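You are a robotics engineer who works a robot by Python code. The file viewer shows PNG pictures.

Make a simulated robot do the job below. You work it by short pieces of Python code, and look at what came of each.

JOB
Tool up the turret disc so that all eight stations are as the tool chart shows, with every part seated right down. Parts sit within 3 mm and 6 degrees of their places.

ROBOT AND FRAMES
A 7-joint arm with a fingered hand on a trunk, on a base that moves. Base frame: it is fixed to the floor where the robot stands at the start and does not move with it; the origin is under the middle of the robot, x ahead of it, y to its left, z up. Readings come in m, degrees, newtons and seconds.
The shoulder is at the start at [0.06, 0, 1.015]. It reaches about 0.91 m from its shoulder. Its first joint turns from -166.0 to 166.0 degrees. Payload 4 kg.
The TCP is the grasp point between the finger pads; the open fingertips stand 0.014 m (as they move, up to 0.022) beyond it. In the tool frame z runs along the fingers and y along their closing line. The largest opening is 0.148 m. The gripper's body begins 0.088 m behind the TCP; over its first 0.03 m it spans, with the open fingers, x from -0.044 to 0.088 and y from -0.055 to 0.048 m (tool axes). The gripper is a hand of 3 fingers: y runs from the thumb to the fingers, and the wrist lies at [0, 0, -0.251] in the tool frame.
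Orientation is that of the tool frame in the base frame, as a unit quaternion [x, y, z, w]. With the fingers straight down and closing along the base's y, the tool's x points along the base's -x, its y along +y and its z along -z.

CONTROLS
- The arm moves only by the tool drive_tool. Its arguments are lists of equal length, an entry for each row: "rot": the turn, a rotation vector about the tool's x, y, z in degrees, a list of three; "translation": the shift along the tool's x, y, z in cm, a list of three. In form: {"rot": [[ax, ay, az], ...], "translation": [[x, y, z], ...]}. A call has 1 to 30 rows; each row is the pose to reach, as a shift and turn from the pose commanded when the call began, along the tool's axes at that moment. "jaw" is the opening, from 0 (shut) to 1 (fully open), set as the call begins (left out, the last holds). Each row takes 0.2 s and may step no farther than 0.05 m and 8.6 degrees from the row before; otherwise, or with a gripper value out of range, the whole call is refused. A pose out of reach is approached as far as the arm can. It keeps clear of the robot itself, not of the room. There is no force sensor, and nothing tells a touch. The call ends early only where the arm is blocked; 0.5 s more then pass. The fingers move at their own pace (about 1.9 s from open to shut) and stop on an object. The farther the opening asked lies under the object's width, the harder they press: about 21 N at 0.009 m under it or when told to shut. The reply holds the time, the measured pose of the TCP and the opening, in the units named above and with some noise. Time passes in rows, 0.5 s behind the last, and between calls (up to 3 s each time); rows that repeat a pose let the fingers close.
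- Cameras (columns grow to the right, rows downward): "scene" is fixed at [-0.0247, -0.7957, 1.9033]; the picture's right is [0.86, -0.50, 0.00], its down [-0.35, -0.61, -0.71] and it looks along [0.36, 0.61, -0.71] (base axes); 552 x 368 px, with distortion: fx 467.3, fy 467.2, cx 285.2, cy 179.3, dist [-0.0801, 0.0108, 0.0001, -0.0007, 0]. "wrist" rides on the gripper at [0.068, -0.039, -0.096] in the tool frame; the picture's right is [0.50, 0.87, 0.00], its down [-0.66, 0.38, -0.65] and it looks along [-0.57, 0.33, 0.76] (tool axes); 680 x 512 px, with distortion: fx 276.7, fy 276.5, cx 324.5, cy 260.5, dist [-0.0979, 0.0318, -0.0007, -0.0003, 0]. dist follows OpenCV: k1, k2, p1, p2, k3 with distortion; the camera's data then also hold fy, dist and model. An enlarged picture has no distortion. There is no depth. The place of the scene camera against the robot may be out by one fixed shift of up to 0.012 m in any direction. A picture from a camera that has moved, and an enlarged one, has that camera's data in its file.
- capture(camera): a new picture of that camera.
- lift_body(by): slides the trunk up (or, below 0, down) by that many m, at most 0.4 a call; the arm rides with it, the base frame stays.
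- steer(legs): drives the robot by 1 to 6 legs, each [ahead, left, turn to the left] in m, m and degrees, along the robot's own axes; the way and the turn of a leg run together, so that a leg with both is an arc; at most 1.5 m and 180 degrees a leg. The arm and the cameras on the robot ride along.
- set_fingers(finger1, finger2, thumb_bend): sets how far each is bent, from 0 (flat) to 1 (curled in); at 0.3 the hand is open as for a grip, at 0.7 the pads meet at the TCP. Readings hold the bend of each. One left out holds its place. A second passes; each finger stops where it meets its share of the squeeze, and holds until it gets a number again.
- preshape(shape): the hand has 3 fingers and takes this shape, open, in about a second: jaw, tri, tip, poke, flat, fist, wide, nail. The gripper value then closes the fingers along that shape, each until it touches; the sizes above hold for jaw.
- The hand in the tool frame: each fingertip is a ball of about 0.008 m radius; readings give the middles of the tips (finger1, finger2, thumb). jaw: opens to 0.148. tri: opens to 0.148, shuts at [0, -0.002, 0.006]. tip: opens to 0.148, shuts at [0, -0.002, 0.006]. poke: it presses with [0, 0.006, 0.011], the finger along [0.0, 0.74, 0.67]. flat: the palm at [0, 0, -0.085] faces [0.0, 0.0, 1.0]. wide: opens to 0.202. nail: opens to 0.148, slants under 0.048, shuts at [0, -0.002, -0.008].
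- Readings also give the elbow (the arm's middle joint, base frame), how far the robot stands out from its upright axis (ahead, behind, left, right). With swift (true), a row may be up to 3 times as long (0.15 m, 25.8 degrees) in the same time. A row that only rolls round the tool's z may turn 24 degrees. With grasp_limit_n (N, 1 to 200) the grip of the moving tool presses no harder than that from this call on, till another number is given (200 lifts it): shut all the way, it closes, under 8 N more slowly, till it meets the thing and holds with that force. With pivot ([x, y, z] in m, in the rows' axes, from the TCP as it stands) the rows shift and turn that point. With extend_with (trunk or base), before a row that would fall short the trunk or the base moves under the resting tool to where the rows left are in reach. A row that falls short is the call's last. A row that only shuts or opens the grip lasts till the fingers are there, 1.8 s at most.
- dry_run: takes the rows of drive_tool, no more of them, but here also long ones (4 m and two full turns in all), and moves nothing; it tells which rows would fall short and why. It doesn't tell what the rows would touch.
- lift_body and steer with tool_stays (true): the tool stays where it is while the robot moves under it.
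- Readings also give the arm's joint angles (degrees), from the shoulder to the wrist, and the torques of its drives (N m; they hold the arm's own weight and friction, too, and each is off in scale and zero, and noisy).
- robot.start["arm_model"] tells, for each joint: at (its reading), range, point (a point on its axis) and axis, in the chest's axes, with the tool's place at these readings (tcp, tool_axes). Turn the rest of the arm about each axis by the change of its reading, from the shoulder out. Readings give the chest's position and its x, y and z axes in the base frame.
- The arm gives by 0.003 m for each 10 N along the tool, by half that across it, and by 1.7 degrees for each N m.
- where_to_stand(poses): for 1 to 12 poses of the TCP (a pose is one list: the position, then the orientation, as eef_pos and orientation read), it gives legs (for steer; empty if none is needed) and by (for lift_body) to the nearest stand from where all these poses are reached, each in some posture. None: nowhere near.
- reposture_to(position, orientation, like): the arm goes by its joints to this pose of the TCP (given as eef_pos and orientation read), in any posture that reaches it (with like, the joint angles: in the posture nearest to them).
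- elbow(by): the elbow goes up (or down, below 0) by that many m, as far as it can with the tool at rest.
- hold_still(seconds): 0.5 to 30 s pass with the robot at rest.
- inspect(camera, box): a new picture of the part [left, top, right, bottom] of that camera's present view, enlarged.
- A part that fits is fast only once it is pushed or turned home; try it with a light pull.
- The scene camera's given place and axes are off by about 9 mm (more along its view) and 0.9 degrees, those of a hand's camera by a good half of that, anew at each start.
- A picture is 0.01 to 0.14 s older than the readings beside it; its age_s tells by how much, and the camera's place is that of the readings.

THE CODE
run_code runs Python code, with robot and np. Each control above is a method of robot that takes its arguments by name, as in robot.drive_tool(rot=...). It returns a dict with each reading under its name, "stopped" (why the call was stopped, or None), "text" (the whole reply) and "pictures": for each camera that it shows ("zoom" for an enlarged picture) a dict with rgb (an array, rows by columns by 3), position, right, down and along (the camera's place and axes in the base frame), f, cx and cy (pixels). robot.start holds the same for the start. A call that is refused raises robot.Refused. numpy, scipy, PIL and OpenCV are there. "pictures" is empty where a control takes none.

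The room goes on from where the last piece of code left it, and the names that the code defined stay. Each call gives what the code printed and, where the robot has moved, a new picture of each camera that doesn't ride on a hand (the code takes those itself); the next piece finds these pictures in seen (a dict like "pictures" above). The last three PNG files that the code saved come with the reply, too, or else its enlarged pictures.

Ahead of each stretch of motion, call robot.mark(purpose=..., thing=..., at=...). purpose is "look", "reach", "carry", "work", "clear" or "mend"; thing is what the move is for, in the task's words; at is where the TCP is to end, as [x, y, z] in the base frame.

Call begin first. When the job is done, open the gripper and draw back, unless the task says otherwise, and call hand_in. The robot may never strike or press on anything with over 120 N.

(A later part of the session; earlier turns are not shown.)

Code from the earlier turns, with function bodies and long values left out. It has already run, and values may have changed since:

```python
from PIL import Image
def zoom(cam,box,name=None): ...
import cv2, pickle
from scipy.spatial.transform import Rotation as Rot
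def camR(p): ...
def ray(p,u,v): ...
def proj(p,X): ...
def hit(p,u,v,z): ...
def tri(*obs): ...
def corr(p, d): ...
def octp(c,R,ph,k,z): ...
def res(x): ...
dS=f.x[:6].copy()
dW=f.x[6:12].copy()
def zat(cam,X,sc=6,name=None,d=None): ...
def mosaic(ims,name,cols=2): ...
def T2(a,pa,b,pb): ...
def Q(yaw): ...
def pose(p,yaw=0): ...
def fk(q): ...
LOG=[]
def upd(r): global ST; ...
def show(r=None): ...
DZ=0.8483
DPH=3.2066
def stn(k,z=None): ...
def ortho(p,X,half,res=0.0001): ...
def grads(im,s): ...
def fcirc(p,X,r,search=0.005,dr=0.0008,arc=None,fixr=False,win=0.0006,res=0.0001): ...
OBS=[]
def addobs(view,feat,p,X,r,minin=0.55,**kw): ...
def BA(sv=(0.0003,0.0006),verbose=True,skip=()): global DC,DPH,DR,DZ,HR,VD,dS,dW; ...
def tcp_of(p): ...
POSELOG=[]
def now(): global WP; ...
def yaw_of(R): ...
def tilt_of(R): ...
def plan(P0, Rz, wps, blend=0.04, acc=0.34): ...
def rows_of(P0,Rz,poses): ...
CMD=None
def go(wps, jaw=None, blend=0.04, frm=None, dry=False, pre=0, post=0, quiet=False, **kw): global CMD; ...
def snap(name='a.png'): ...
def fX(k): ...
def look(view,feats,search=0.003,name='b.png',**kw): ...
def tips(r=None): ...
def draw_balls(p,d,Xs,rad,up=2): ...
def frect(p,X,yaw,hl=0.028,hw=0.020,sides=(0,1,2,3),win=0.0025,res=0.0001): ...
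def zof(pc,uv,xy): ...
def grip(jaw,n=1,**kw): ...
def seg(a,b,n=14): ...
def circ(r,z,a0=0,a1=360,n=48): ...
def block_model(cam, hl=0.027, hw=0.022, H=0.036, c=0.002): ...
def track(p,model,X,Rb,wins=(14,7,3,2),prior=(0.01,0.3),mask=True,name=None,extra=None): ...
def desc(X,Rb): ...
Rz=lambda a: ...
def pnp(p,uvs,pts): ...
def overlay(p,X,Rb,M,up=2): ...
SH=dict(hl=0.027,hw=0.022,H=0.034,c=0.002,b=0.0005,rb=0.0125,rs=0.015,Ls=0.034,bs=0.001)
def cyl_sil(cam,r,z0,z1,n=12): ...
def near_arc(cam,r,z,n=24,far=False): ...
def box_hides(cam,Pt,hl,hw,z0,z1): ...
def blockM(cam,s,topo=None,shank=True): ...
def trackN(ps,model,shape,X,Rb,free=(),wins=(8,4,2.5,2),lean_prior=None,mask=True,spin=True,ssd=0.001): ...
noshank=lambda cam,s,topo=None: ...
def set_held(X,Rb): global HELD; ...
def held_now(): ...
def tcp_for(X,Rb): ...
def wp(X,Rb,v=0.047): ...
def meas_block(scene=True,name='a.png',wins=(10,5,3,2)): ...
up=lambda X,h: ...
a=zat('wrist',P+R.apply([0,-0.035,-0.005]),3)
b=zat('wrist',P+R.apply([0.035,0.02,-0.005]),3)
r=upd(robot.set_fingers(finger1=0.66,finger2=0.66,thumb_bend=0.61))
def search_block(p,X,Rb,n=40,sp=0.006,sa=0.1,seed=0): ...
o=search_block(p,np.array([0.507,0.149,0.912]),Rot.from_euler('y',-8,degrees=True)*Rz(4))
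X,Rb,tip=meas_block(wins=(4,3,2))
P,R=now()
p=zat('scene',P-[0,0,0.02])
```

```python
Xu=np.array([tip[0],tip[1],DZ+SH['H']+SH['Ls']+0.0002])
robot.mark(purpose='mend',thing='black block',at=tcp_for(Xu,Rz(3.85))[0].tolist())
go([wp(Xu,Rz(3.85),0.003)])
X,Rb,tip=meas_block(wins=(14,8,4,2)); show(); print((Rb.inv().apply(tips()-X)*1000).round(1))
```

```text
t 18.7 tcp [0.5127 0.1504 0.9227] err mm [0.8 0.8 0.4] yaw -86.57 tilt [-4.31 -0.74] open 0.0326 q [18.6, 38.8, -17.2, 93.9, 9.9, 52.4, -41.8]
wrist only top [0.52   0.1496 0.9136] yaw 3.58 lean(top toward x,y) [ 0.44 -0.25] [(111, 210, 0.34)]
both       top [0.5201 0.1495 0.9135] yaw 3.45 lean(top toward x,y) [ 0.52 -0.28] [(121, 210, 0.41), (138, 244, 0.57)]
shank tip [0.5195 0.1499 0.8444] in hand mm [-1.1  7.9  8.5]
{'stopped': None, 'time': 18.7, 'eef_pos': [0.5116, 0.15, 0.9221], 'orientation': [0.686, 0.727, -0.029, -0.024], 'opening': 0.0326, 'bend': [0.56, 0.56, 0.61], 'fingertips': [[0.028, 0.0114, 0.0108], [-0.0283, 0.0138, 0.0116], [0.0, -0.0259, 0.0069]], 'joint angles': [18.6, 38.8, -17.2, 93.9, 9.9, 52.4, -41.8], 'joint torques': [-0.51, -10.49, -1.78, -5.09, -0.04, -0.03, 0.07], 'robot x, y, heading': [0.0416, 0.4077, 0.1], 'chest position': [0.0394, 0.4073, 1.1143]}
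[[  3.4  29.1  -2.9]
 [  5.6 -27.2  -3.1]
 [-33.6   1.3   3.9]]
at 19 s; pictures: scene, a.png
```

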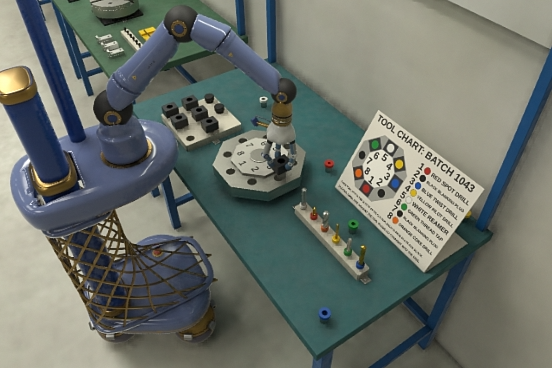

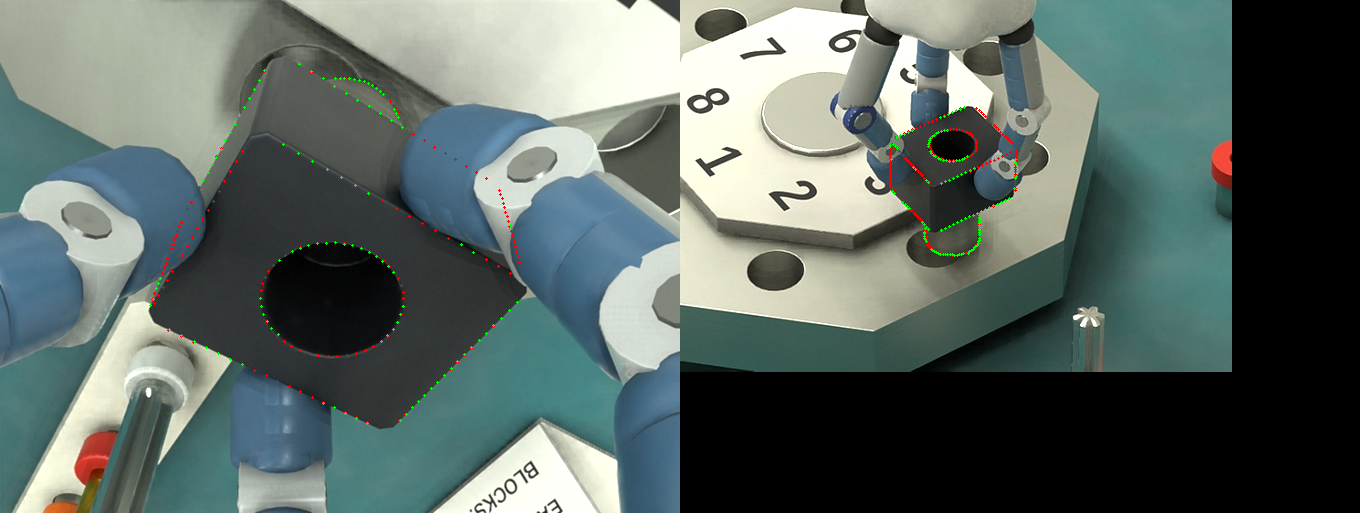

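```python
Xs,Rs_=X.copy(),Rb
grip(0.58); print(ST['shape'])
set_held(Xs,Rs_); X,Rb,tip=meas_block(wins=(14,8,4,2)); print((Rb.inv().apply(tips()-X)*1000).round(1))
```

```text
t 20.5 open 0.0864 bend [0.47, 0.47, 0.47] tips [[0.0441, 0.0255, 0.006], [-0.0442, 0.0263, 0.0054], [-0.0001, -0.0507, 0.006]] tcp [0.5116 0.1499 0.9208] None
jaw
wrist only top [0.5186 0.1493 0.9142] yaw 3.73 lean(top toward x,y) [ 0.09 -0.37] [(182, 211, 0.23)]
both       top [0.5187 0.1492 0.914 ] yaw 3.70 lean(top toward x,y) [ 0.01 -0.41] [(184, 211, 0.27), (219, 244, 0.41)]
shank tip [0.5185 0.1498 0.845 ] in hand mm [-1.   7.5  6.1]
[[ 18.2  45.   -1.9]
 [ 18.6 -43.3  -0.1]
 [-58.    1.3   4.5]]
at 21 s; pictures: scene, a.png
```

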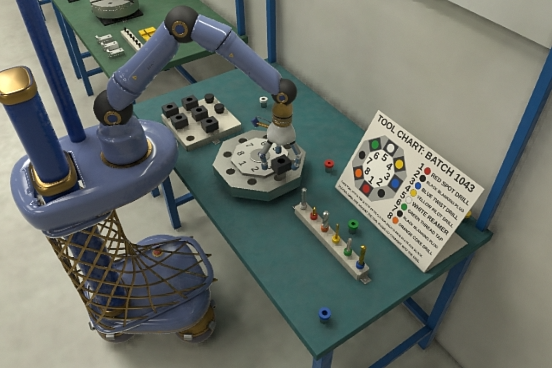

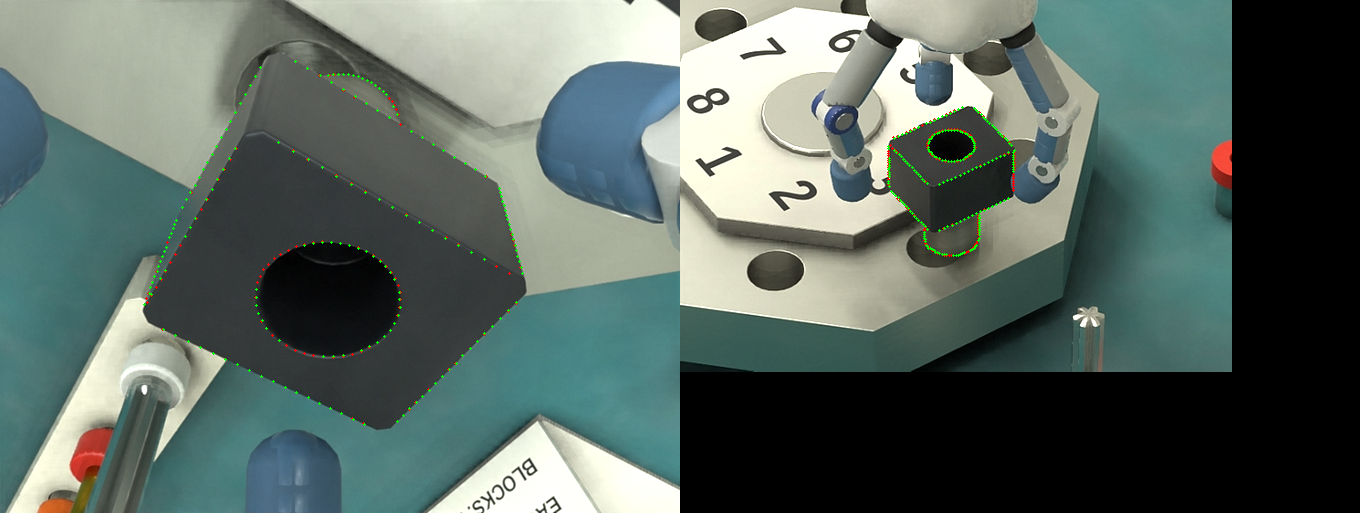

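```python
look('v5',['h2','h5','h1'],search=0.003,name=None); f=BA(verbose=False)
Xs,Rs_=X.copy(),Rb; SH['Ls']=0.036; SH['bs']=0.0018
def corner_pose(X,yaw,depth=0.008,off=0.0078):
    R=Q(yaw); return np.array(X)+R.apply([0,off,0])-[0,0,depth],R
Pg,Rg=corner_pose(Xs,3.7-180)
robot.mark(purpose='mend',thing='black block',at=Pg.tolist())
go([([Xs[0],Xs[1],0.921],Q(-130),0.03),(Pg,Rg,0.01)],blend=0.003)
set_held(Xs,Rs_); X,Rb,tip=meas_block(wins=(10,6,4,2)); print((Rb.inv().apply(tips()-X)*1000).round(1))
```

```text
v5 h2 [0.4231 0.1775 0.8436] 15.72 1.0 
v5 h5 [0.6149 0.2723 0.8436] 15.54 0.89 
v5 h1 [0.384  0.2577 0.8436] 15.32 0.3 REJ
cost 27.8 n 50 dW mm/mrad [ 0.94 -0.12  0.92  1.36  3.57 -5.2 ] sd [0.39 1.91 2.18 0.76 1.08 0.83]
disc [0.4997 0.2637] 0.8441 0.115 183.86 0.01542 sd [0.34 0.34 2.86 0.12 1.01]
t 23.8 tcp [0.5188 0.141  0.9064] err mm [-0.3 -0.6  0.2] yaw -176.44 tilt [-0.38  0.23] open 0.0862 q [7.5, 44.5, -36.0, 94.9, 31.8, 51.6, 30.8]
wrist only top [0.5179 0.1486 0.9148] yaw 3.76 lean(top toward x,y) [-0.17  0.07] [(176, 192, 0.2)]
both       top [0.518  0.1487 0.915 ] yaw 3.89 lean(top toward x,y) [-0.2   0.15] [(176, 192, 0.37), (160, 244, 0.55)]
shank tip [0.5181 0.1485 0.8448] in hand mm [-0.5 -7.7 -8.4]
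[[ 44.3 -33.3 -15. ]
 [-44.  -33.8 -13.6]
 [  0.4  43.1 -14.1]]
at 24 s; pictures: scene, a.png
```

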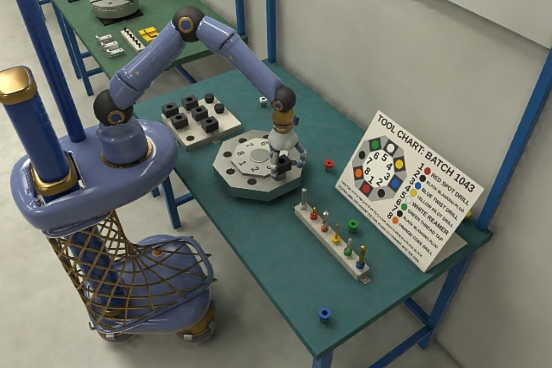

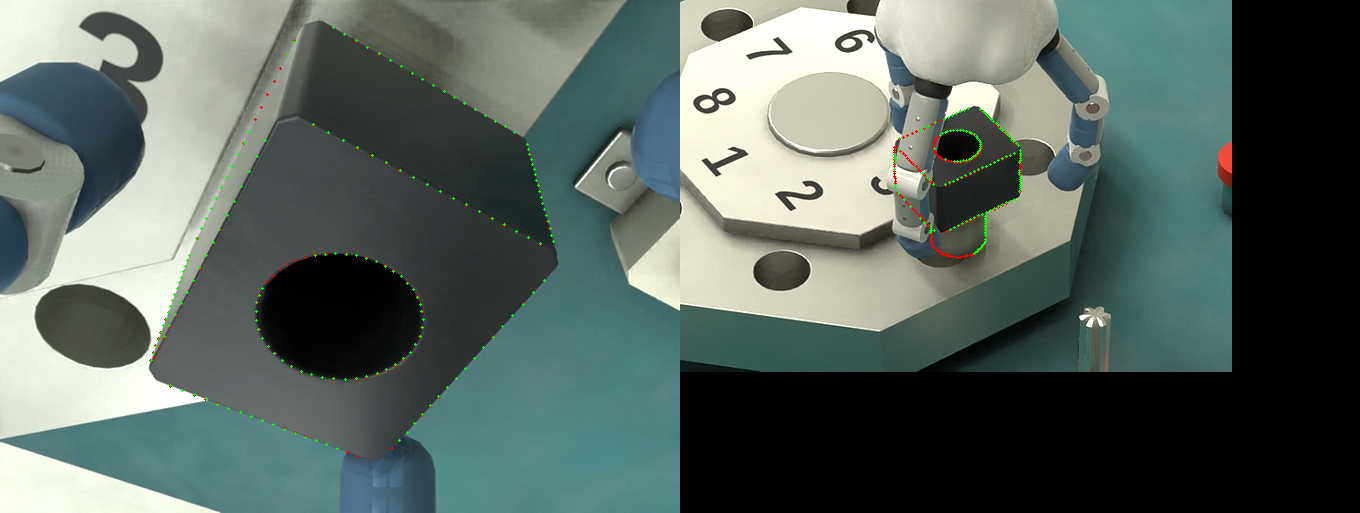

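```python
grip(0.30)
X,Rb,tip=meas_block(wins=(14,8,4,2)); print((Rb.inv().apply(tips()-X)*1000).round(1)); print(ST['joint torques'],LOG[-2]['joint torques'])
```

```text
t 25.7 open 0.0547 bend [0.56, 0.56, 0.55] tips [[0.0284, 0.0178, 0.0054], [-0.0291, 0.0165, 0.0047], [0.0, -0.0344, 0.0045]] tcp [0.5197 0.1415 0.9048] None
wrist only top [0.5187 0.1486 0.9138] yaw 3.65 lean(top toward x,y) [-0.28 -0.01] [(150, 192, 0.35)]
both       top [0.5188 0.1487 0.9141] yaw 3.77 lean(top toward x,y) [-0.22 -0.26] [(143, 192, 0.43), (95, 244, 0.97)]
shank tip [0.5191 0.1486 0.8438] in hand mm [-0.6 -7.2 -9. ]
[[ 28.8 -25.  -14.9]
 [-28.6 -23.6 -13.6]
 [  0.5  27.2 -13.4]]
[-0.53, -13.51, -5.15, -5.9, -0.03, -0.09, 0.06] [-0.41, -11.22, -4.06, -5.16, 0.08, 0.09, 0.05]
at 26 s; pictures: scene, a.png
```

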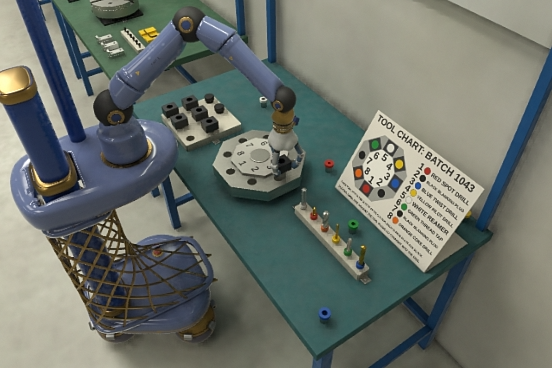

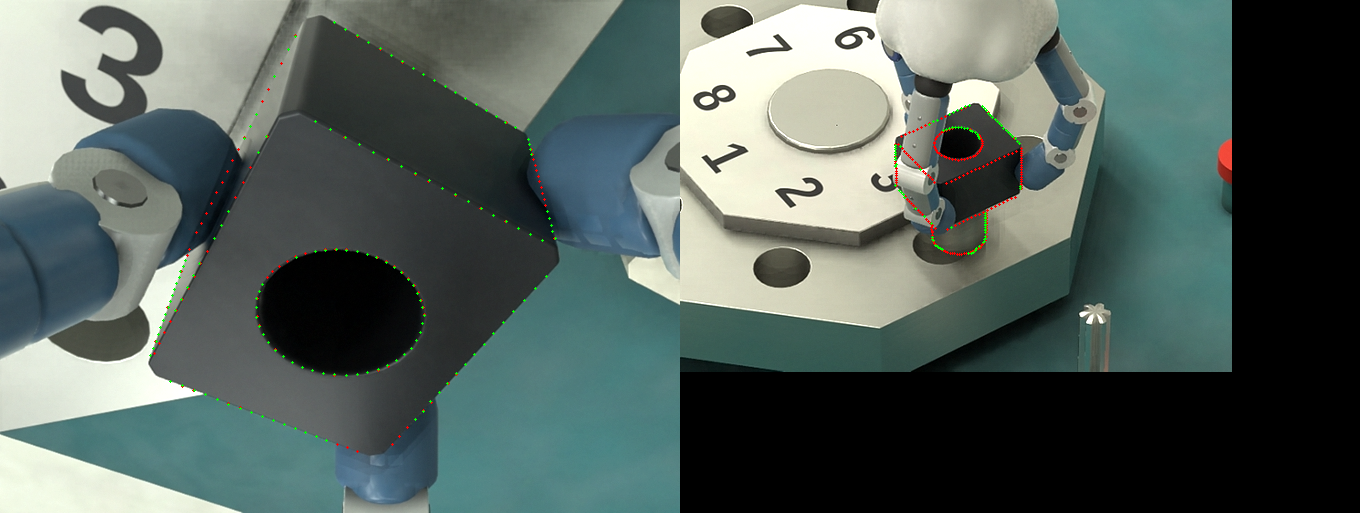

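```python
LEN=0.070
Tg=stn(3,DZ+SH['H']); Rt=Rz(np.degrees(DPH)-180)
robot.mark(purpose='carry',thing='black block',at=tcp_for(Tg,Rt)[0].tolist())
go([wp(up(X,0.010),Rt,0.01),wp(up(Tg,0.047),Rt,0.01),wp(up(Tg,0.041),Rt,0.005)],blend=0.005)
X,Rb,tip=meas_block(wins=(10,6,4,2)); print((Rb.inv().apply(tips()-X)*1000).round(1),'target',Tg); print(ST['joint torques'])
look('v6',['h1','h2','h4','h5','h8'],search=0.003,name='b.png')
```

```text
t 27.3 tcp [0.5074 0.1409 0.9108] err mm [-1.  -0.9  0.8] yaw -176.37 tilt [-0.38  0.12] open 0.055 q [7.3, 42.6, -36.4, 97.3, 31.1, 51.0, 30.0]
wrist only top [0.5063 0.1486 0.9197] yaw 3.59 lean(top toward x,y) [-0.33  0.66] [(146, 192, 0.34)]
both       top [0.5063 0.1487 0.9198] yaw 3.67 lean(top toward x,y) [-0.42  0.89] [(149, 192, 0.28), (54, 244, 0.95)]
shank tip [0.5067 0.1478 0.8497] in hand mm [-0.7 -7.8 -8.8]
[[ 30.1 -24.2 -14.4]
 [-28.6 -24.1 -13.5]
 [  0.1  26.9 -14. ]] target [0.5074 0.1489 0.8781]
[-0.18, -13.71, -5.0, -6.55, 0.0, 0.05, 0.07]
v6 h1 [0.3847 0.2555 0.8441] 15.1 0.37 REJ
v6 h2 [0.4236 0.1765 0.8441] 15.57 0.53 REJ
v6 h4 [0.5852 0.1872 0.8441] 15.57 0.57 
v6 h5 [0.6121 0.2741 0.8441] 14.97 0.37 REJ
v6 h8 [0.4156 0.3419 0.8441] 15.32 0.32 REJ
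at 27 s; pictures: scene, a.png, b.png
```

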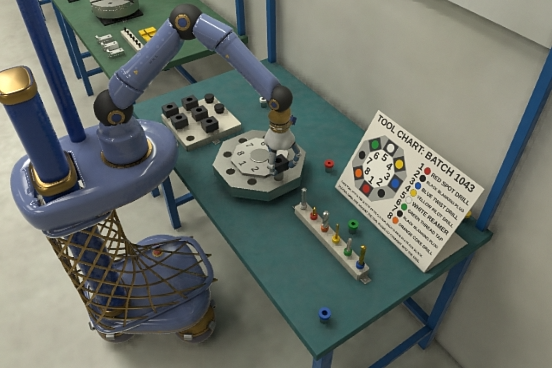

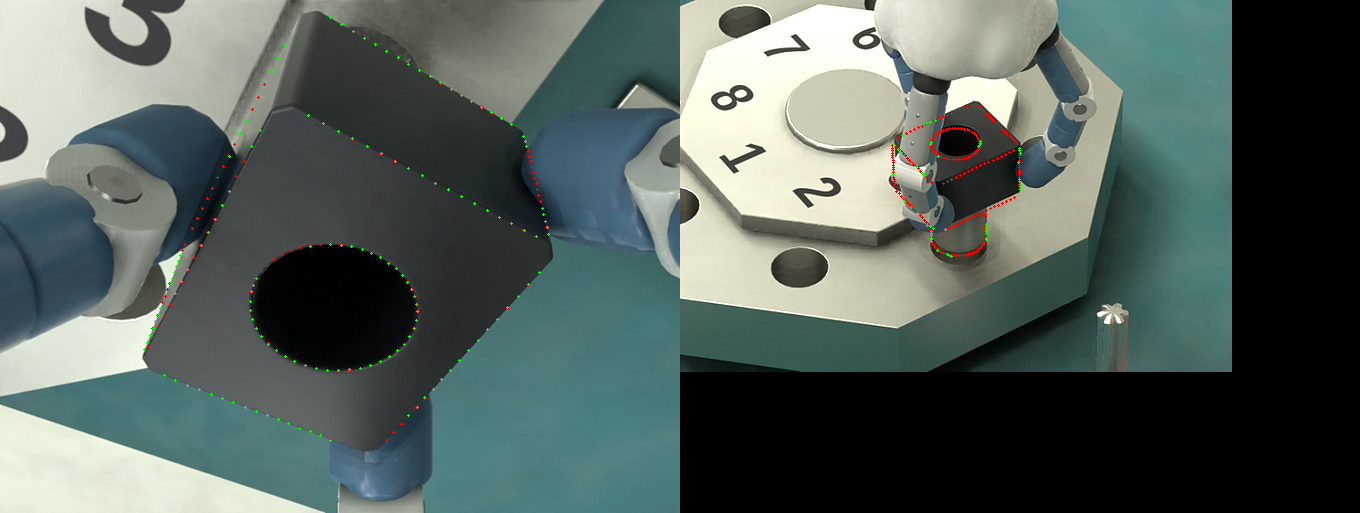

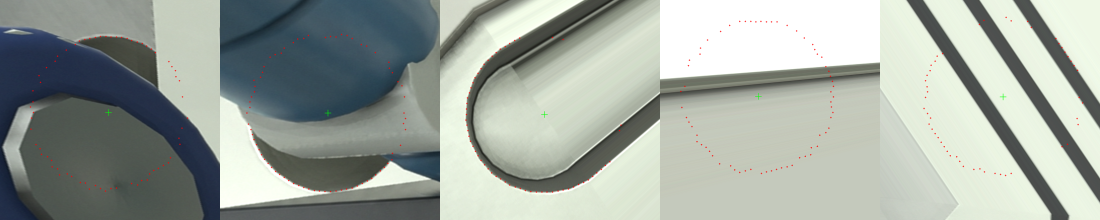

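```python
OBS[:]=[o for o in OBS if o[0]!='v6']
robot.mark(purpose='carry',thing='black block',at=tcp_for(Tg,Rt)[0].tolist())
go([wp(up(Tg,0.038),Rt,0.004),wp(up(Tg,0.028),Rt,0.005)],blend=0.001)
X,Rb,tip=meas_block(wins=(10,6,4,2)); print((Rb.inv().apply(tips()-X)*1000).round(1),'target',Tg); print(ST['joint torques'])
```

```text
t 28.4 tcp [0.5093 0.1425 0.8966] err mm [ 0.9  1.2 -0.6] yaw -176.24 tilt [-1.    0.75] open 0.0551 q [8.2, 44.5, -35.4, 96.6, 31.8, 50.6, 29.4]
wrist only top [0.5083 0.1504 0.9055] yaw 3.70 lean(top toward x,y) [0.71 0.7 ] [(153, 192, 0.3)]
both       top [0.5086 0.1507 0.9059] yaw 3.96 lean(top toward x,y) [0.58 1.18] [(146, 192, 0.43), (135, 246, 0.76)]
shank tip [0.5075 0.1495 0.8355] in hand mm [-0.6 -8.  -8.8]
[[ 30.2 -24.2 -14.4]
 [-28.5 -24.2 -14. ]
 [  0.1  26.8 -13.7]] target [0.5074 0.1489 0.8781]
[-1.61, -13.82, -3.57, -6.33, 0.37, 0.3, 0.06]
at 28 s; pictures: scene, a.png
```

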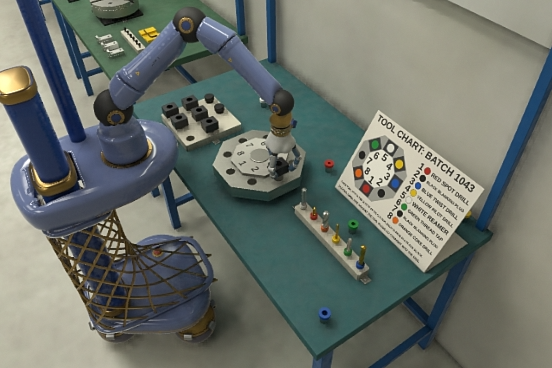

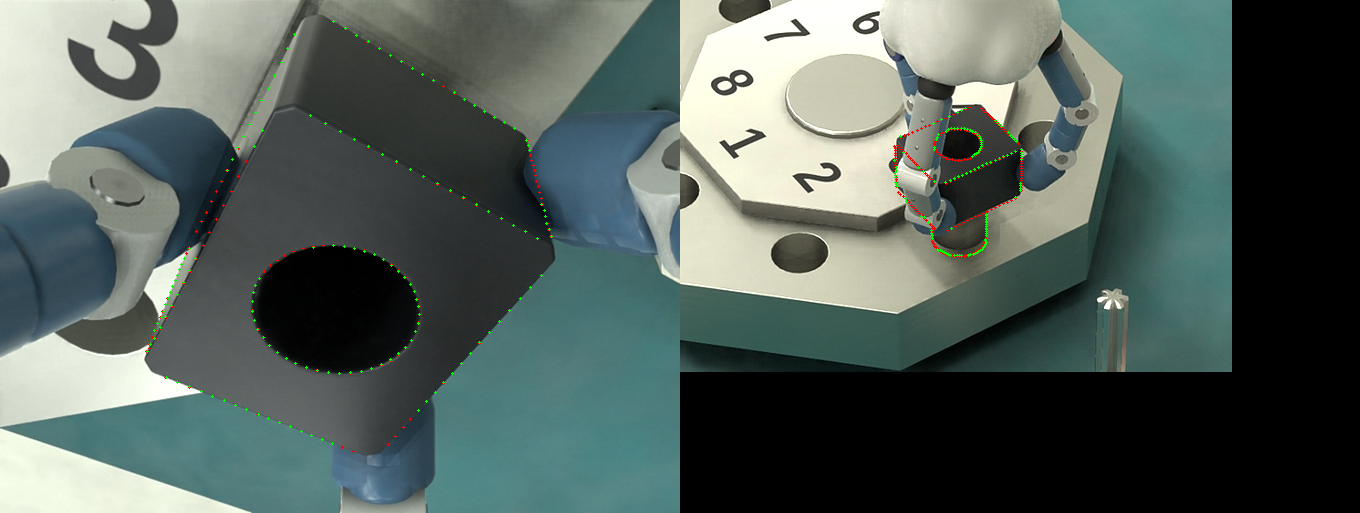

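```python
robot.mark(purpose='work',thing='black block',at=tcp_for(Tg,Rt)[0].tolist())
d=Tg-X; Pc,Rc=CMD
go([(Pc+[d[0]*0.8,d[1]*0.8,d[2]*0.5],Rc,0.008),(Pc+[d[0]*0.8,d[1]*0.8,d[2]-0.003],Rc,0.006)],frm='cmd',blend=0.003)
X,Rb,tip=meas_block(wins=(10,6,4,2)); print((Rb.inv().apply(tips()-X)*1000).round(1),'target',Tg); print(ST['joint torques'])
```

```text
t 29.8 tcp [0.5083 0.1423 0.8701] err mm [0.6 2.1 3.3] yaw -175.95 tilt [-0.8   1.05] open 0.0565 q [9.9, 47.2, -33.3, 96.7, 33.6, 47.8, 27.8]
wrist only top [0.5072 0.1501 0.8792] yaw 3.79 lean(top toward x,y) [ 0.12 -0.02] [(154, 192, 0.32)]
both       top [0.5073 0.1502 0.8794] yaw 3.82 lean(top toward x,y) [0.12 0.1 ] [(147, 192, 0.27), (131, 243, 0.54)]
shank tip [0.5071 0.1501 0.8092] in hand mm [-0.6 -8.  -8.9]
[[ 30.2 -24.2 -14.6]
 [-27.8 -24.3 -14.7]
 [ -0.   26.7 -14. ]] target [0.5074 0.1489 0.8781]
[-1.1, -11.06, -1.27, -4.92, 0.45, 0.21, 0.07]
at 30 s; pictures: scene, a.png
```

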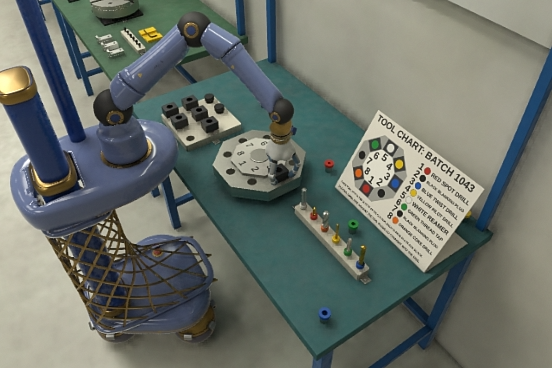

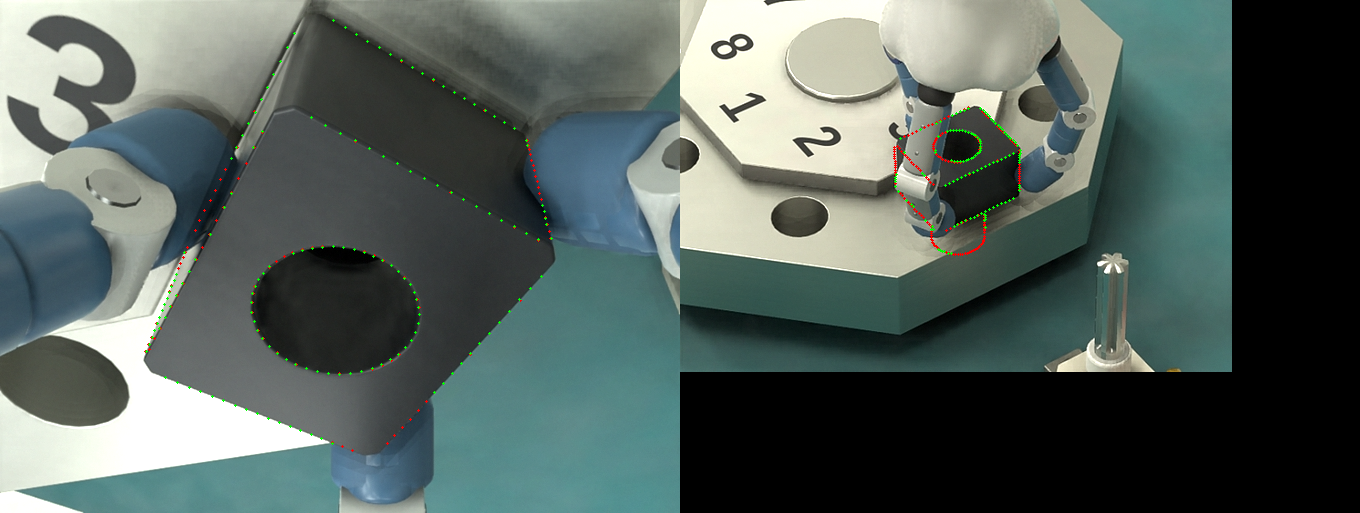

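```python
Pc,Rc=CMD
go([(Pc+[0,0.001,-0.005],Rc,0.003)],frm='cmd')
X,Rb,tip=meas_block(wins=(10,6,4,2)); print((Rb.inv().apply(tips()-X)*1000).round(1),'target',Tg); print(ST['joint torques'])
p=zat('scene',Tg-[0,0,0.025]); Image.fromarray(cv2.resize(p['rgb'][90:290,130:430],None,fx=3,fy=3,interpolation=cv2.INTER_CUBIC)).save('b.png')
```

```text
t 30.6 tcp [0.5081 0.1417 0.8696] err mm [0.4 0.5 7.7] yaw -175.94 tilt [-0.61  1.52] open 0.0571 q [10.4, 47.3, -32.9, 96.6, 33.9, 47.9, 27.5]
wrist only top [0.5071 0.1493 0.8789] yaw 3.90 lean(top toward x,y) [-0.06 -0.05] [(151, 192, 0.37)]
both       top [0.5072 0.1494 0.8791] yaw 4.01 lean(top toward x,y) [-0.09  0.22] [(146, 192, 0.22), (141, 243, 0.53)]
shank tip [0.5072 0.1493 0.8089] in hand mm [-0.6 -7.9 -9.1]
[[ 30.1 -24.  -15. ]
 [-27.9 -24.  -15.1]
 [  0.3  27.3 -12.8]] target [0.5074 0.1489 0.8781]
[-1.19, -7.17, 0.71, -1.95, 0.22, 0.28, 0.06]
at 31 s; pictures: scene, a.png, b.png
```

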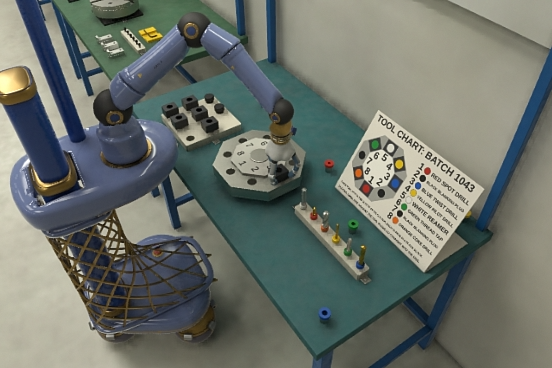

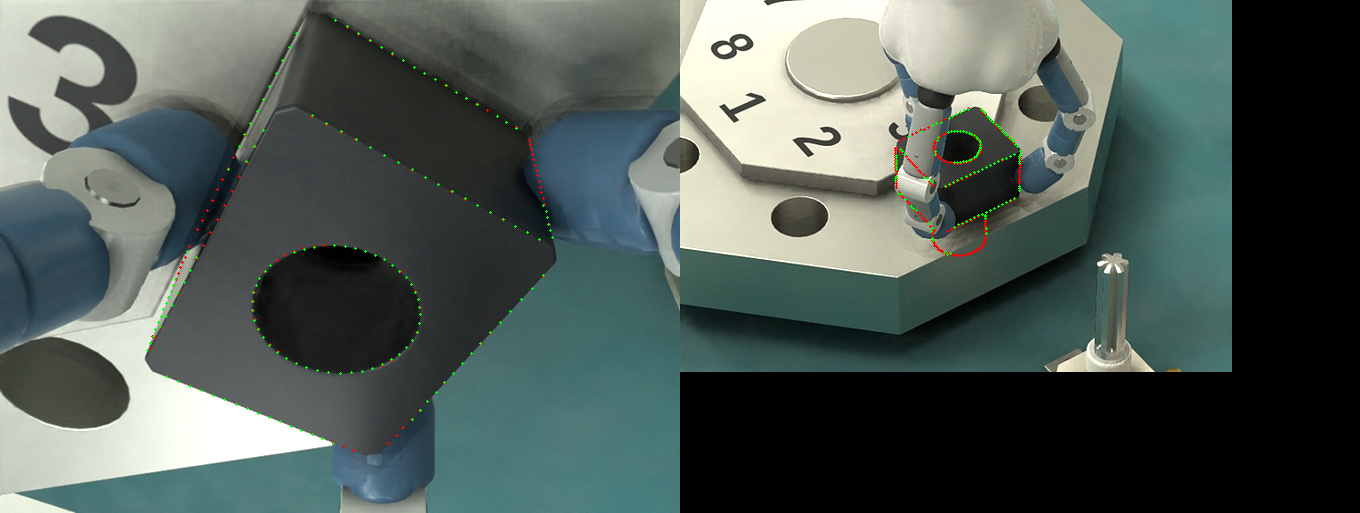

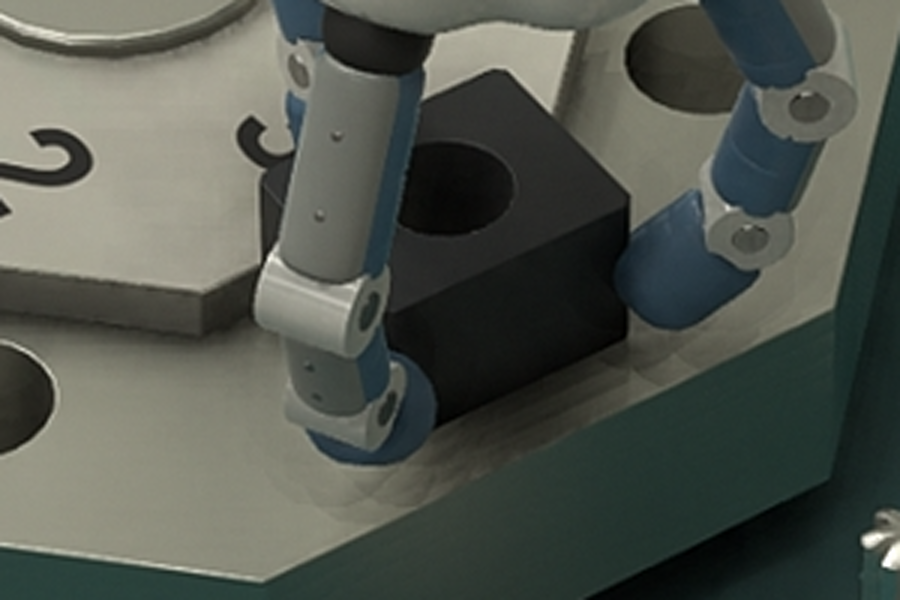

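```python
Pc,Rc=CMD
go([(Pc+[0,0.0005,0.011],Rc,0.005)],frm='cmd')
X,Rb,tip=meas_block(wins=(10,6,4,2)); print((Rb.inv().apply(tips()-X)*1000).round(1),'target',Tg); print(ST['joint torques'])
```

```text
t 31.6 tcp [0.5084 0.1418 0.8716] err mm [ 0.7  0.1 -1.2] yaw -176.12 tilt [-0.81  0.83] open 0.0557 q [9.6, 46.9, -33.4, 97.1, 33.4, 47.6, 28.1]
wrist only top [0.5074 0.1503 0.8802] yaw 3.71 lean(top toward x,y) [0.13 1.06] [(161, 192, 0.3)]
both       top [0.5075 0.1503 0.8802] yaw 3.66 lean(top toward x,y) [0.12 1.08] [(159, 192, 0.28), (143, 244, 0.4)]
shank tip [0.5073 0.149  0.8102] in hand mm [-0.6 -8.6 -8.4]
[[ 29.2 -23.3 -13.9]
 [-27.9 -24.6 -14.6]
 [  0.2  26.6 -12.3]] target [0.5074 0.1489 0.8781]
[-1.74, -14.09, -3.58, -5.25, 0.22, 0.78, 0.07]
at 32 s; pictures: scene, a.png
```

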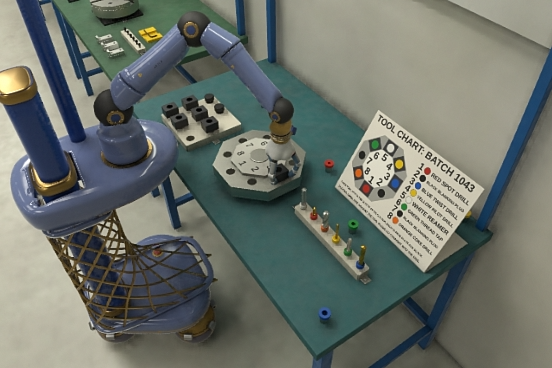

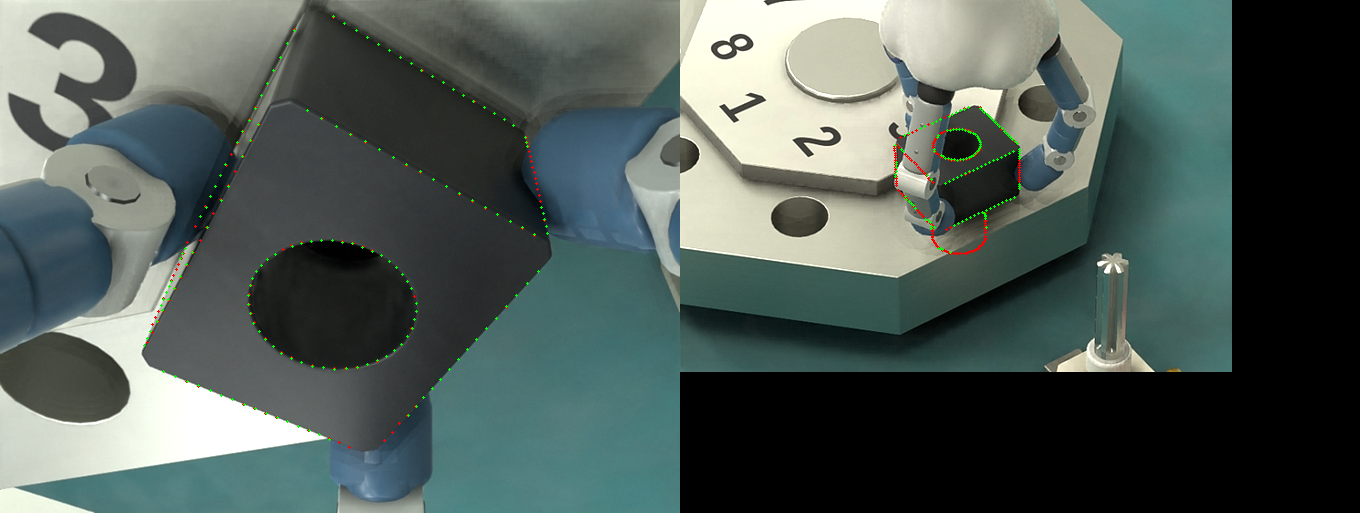

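```python
Pc,Rc=CMD
robot.mark(purpose='work',thing='black block',at=(Pc-[0,0,0.003]).tolist())
go([(Pc+[0,0,-0.007],Rc,0.004)],frm='cmd'); X,Rb,tip=meas_block(scene=False,name=None)
def leave_and_reach(Pg,Rg,jaw,thing,zs=0.925,zs2=None,lift_v=0.03,via=(),pre=1,endv=0.02):
    P,R=now(); robot.mark(purpose='reach',thing=thing,at=list(map(float,Pg)))
    return go([([P[0],P[1],zs],R,lift_v),*via,([Pg[0],Pg[1],zs2 or zs],Rg,0.047),(Pg,Rg,endv)],jaw=jaw,pre=pre,blend=0.03)
TY=np.degrees(DPH)-180
Pg,Rg=corner_pose(fX('bb'),TY-180,depth=0.007)
leave_and_reach(Pg,Rg,0.52,'black block',zs=0.945,zs2=0.925)
set_held(fX('bb'),Rz(TY)); X,Rb,tip=meas_block(); print((Rb.inv().apply(tips()-X)*1000).round(1),fX('bb'))
o=trackN([corr(zat('scene',Tg),dS)],noshank,SH,Tg,Rt,wins=(4,2),lean_prior=(np.zeros(2),0.001)); print('st3 scene',desc(o['X'],o['R']),o['info']); Image.fromarray(o['vis'][0]).save('b.png')
```

```text
t 32.4 tcp [0.5083 0.1416 0.8706] err mm [ 0.6 -0.   4.8] yaw -176.12 tilt [-0.68  1.03] open 0.0563 q [9.9, 47.0, -33.1, 97.0, 33.7, 47.5, 27.8]
wrist only top [0.5074 0.1495 0.8796] yaw 3.74 lean(top toward x,y) [-0.04  0.58] [(154, 192, 0.24)]
shank tip [0.5074 0.1488 0.8096] in hand mm [-0.5 -8.1 -8.8]
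t 37.8 tcp [0.3393 0.6056 0.839 ] err mm [-1.8 -0.3 -7.1] yaw -176.14 tilt [-0.3  -0.45] open 0.0776 q [-60.1, 30.7, -22.4, 136.2, 36.1, 18.9, 92.3]
wrist only top [0.3407 0.6124 0.8522] yaw 3.96 lean(top toward x,y) [-0.24  0.04] [(167, 192, 0.36)]
both       top [0.3408 0.6125 0.8524] yaw 3.98 lean(top toward x,y) [-0.26  0.14] [(162, 192, 0.35), (98, 250, 0.85)]
shank tip [0.341  0.6123 0.7822] in hand mm [  1.8  -6.6 -13.3]
[[ 39.3 -29.5 -20.1]
 [-42.8 -29.7 -17.9]
 [ -1.7  40.7 -19.8]] [0.3406 0.6137 0.8531]
st3 scene top [0.5114 0.1558 0.8709] yaw 3.75 lean(top toward x,y) [0. 0.] [(180, 192, 0.21)]
at 38 s; pictures: scene, a.png, b.png
```

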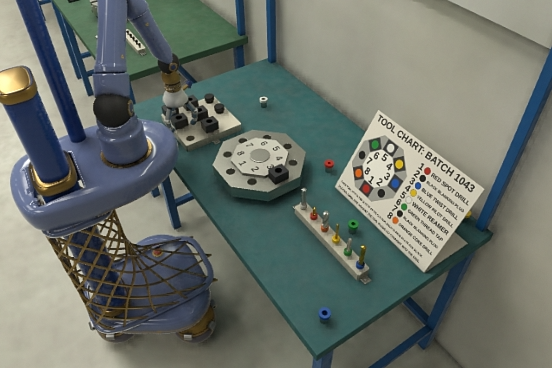

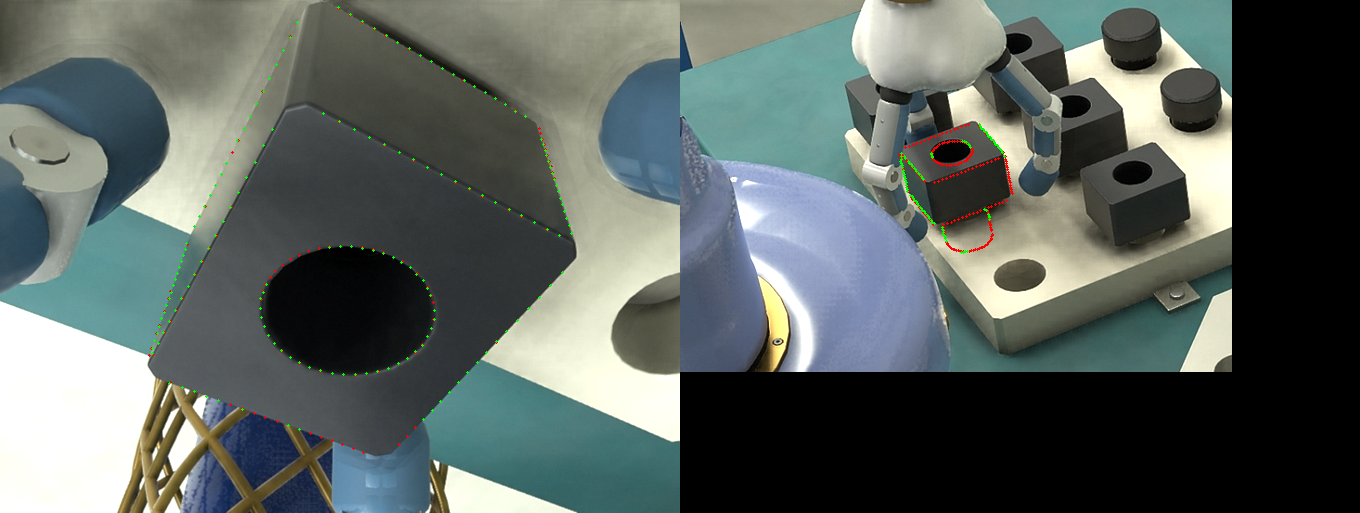

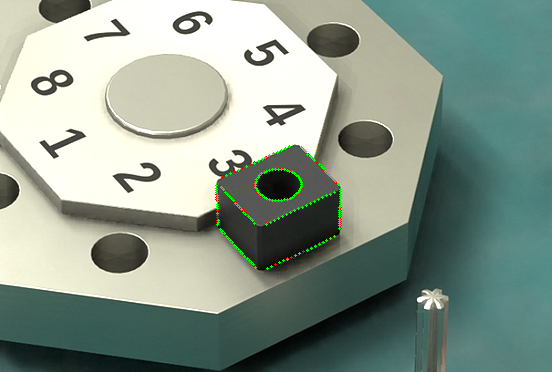

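```python
CT=now()   # running estimate of the pose that is commanded
def go(wps,jaw=None,blend=0.04,frm='cmd',dry=False,pre=0,post=0,quiet=False,**kw):
    # frm 'cmd': waypoints are aims; 'meas': waypoints are shifted by the present gap between aim and measured pose
    global CT
    P0,R0_=CT if frm=='cmd' else now()
    poses=[(P0,R0_)]*pre+plan(P0,R0_,wps,blend); poses+=[poses[-1]]*post
    if dry:
        print(len(poses),'rows:',robot.dry_run(**rows_of(P0,R0_,poses if len(poses)<=30 else poses[::-2][::-1]))['text']); return
    while poses:
        part,poses=poses[:30],poses[30:]
        a=rows_of(P0,R0_,part); a.update(kw)
        if jaw is not None: a['jaw']=float(jaw)
        r=upd(robot.drive_tool(**a)); jaw=None
        CT=(CT[0]+CT[1].apply(np.array(a['translation'][-1])/100),CT[1]*Rot.from_rotvec(np.radians(a['rot'][-1]))); P0,R0_=part[-1]
        if r['stopped']: print('STOPPED',r['text']); CT=now(); break
    P,R=now(); POSELOG.append((P,R,r,CT))
    if not quiet: print('t',r['time'],'tcp',P,'vs goal mm',((P-P0)*1000).round(1),'vs aim',((P-CT[0])*1000).round(1),'yaw',round(yaw_of(R),2),'tilt',tilt_of(R).round(2),'open',r['opening'],'\n   q',r['joint angles'],'tq',r['joint torques'])
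    return r
def balls(X,Rb): return (Rb.inv().apply(tips()-X)*1000).round(1).tolist()
Xs=X.copy()
Pg,Rg=corner_pose(Xs,TY-180,depth=0.007)
robot.mark(purpose='reach',thing='black block',at=Pg.tolist())
go([(Pg,Rg,0.01)])
grip(0.30); set_held(Xs,Rz(TY)); X,Rb,tip=meas_block(scene=False); print(balls(X,Rb))
```

```text
t 38.6 tcp [0.3412 0.6068 0.8473] vs goal mm [0.  2.3 2.1] vs aim [0.  2.3 2.1] yaw -176.06 tilt [0.06 0.05] open 0.0776 
   q [-60.3, 29.4, -23.2, 136.5, 35.6, 19.4, 92.3] tq [-0.42, -8.11, -1.74, -2.95, -0.06, 0.07, 0.08]
t 39.6 open 0.0552 bend [0.56, 0.56, 0.55] tips [[0.0291, 0.0177, 0.0049], [-0.0285, 0.0172, 0.0052], [-0.0005, -0.0343, 0.005]] tcp [0.3413 0.607  0.8468] None
wrist only top [0.3403 0.6137 0.8524] yaw 4.58 lean(top toward x,y) [-0.75  1.94] [(95, 192, 0.47)]
shank tip [0.3412 0.6113 0.7825] in hand mm [-0.6 -6.8 -5.6]
[[29.3, -24.4, -11.6], [-28.3, -23.3, -11.4], [0.3, 27.9, -9.6]]
at 40 s; pictures: scene, a.png
```

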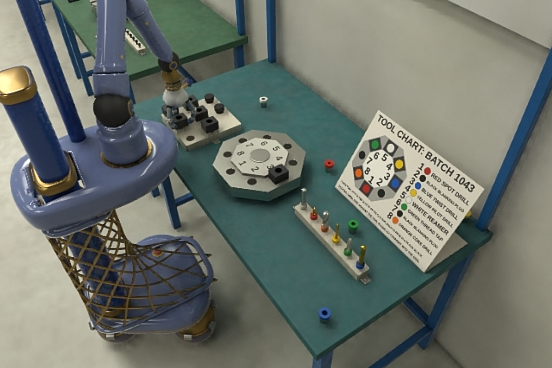

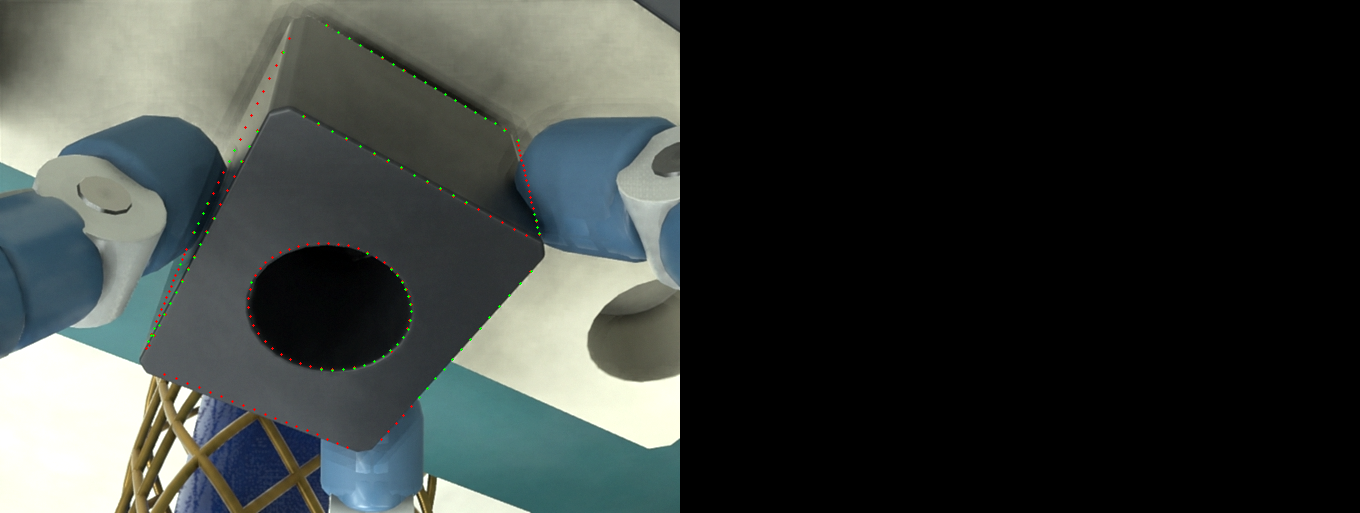

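```python
def meas_block(scene=False,name='a.png',wins=(8,4,2.5,2),tries=6):
    X,Rb=held_now(); ps=[corr(zat('wrist',X-[0,0,0.017],2.7),dW)]; rng=np.random.default_rng(1); o=None
    for i in range(tries):
        k=float(i>0); t=trackN(ps,blockM,SH,X+k*rng.normal(size=3)*0.0008,Rot.from_rotvec(k*rng.normal(size=3)*0.015)*Rb,wins=wins if i%2==0 else (4,3,2))
        if o is None or t['info'][0][0]>o['info'][0][0]: o=t
        if o['info'][0][0]>145: break
    print('wrist',desc(o['X'],o['R']),o['info']); vis=o['vis']
    if scene:
        ps.append(corr(zat('scene',X-[0,0,0.03]),dS)); o2=trackN(ps,blockM,SH,o['X'],o['R'],wins=(3,2)); print('both ',desc(o2['X'],o2['R']),o2['info']); vis=[vis[0],o2['vis'][1]]
    set_held(o['X'],o['R']); tip=o['X']+o['R'].apply([0,0,-LEN]); print('   shank tip',tip,'in hand mm',(HELD[0]*1000).round(1))
    if name: mosaic(vis,name,len(vis))
    return o['X'],o['R'],tip
def carry_block(k,rot,zc=0.962):
    global Tg,Rt
    Tg=stn(k,DZ+SH['H']); Rt=Rz(TY+rot); X,Rb=held_now()
    set_held(X,Rz(np.degrees(np.arctan2(*Rb.apply([1,0,0])[1::-1]))))
    robot.mark(purpose='carry',thing='black block',at=tcp_for(Tg,Rt)[0].tolist())
    Pc,Rc=CT
    go([(Pc+[0,0,0.035],Rc,0.018),([Pc[0],Pc[1],zc],Rc,0.04),wp([Tg[0],Tg[1],zc+0.012],Rt),wp(up(Tg,0.043),Rt,0.02)],blend=[0.005,0.025,0.03])
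    X,Rb,tip=meas_block(scene=True); print(balls(X,Rb),'target',Tg); return X,Rb,tip
X,Rb,tip=carry_block(4,45)
```

```text
t 43.9 tcp [0.5926 0.1859 0.9177] vs goal mm [0.9 1.9 2.1] vs aim [0.9 1.9 2.1] yaw -131.92 tilt [ 0.37 -0.04] open 0.0552 
   q [4.6, 47.9, -31.7, 83.2, 28.0, 56.7, -1.1] tq [-0.6, -15.15, -4.41, -6.96, 0.05, 0.1, 0.02]
wrist top [0.5861 0.1918 0.9233] yaw 48.08 lean(top toward x,y) [-1.34  0.89] [(154, 192, 0.34)]
both  top [0.5861 0.1918 0.9233] yaw 48.12 lean(top toward x,y) [-1.4  1. ] [(154, 192, 0.24), (143, 240, 0.59)]
   shank tip [0.5877 0.1907 0.8533] in hand mm [ 0.1 -8.8 -5.7]
[[29.3, -25.2, -11.3], [-29.0, -25.1, -11.3], [-0.1, 27.1, -11.6]] target [0.5862 0.188  0.8781]
at 44 s; pictures: scene, a.png
```

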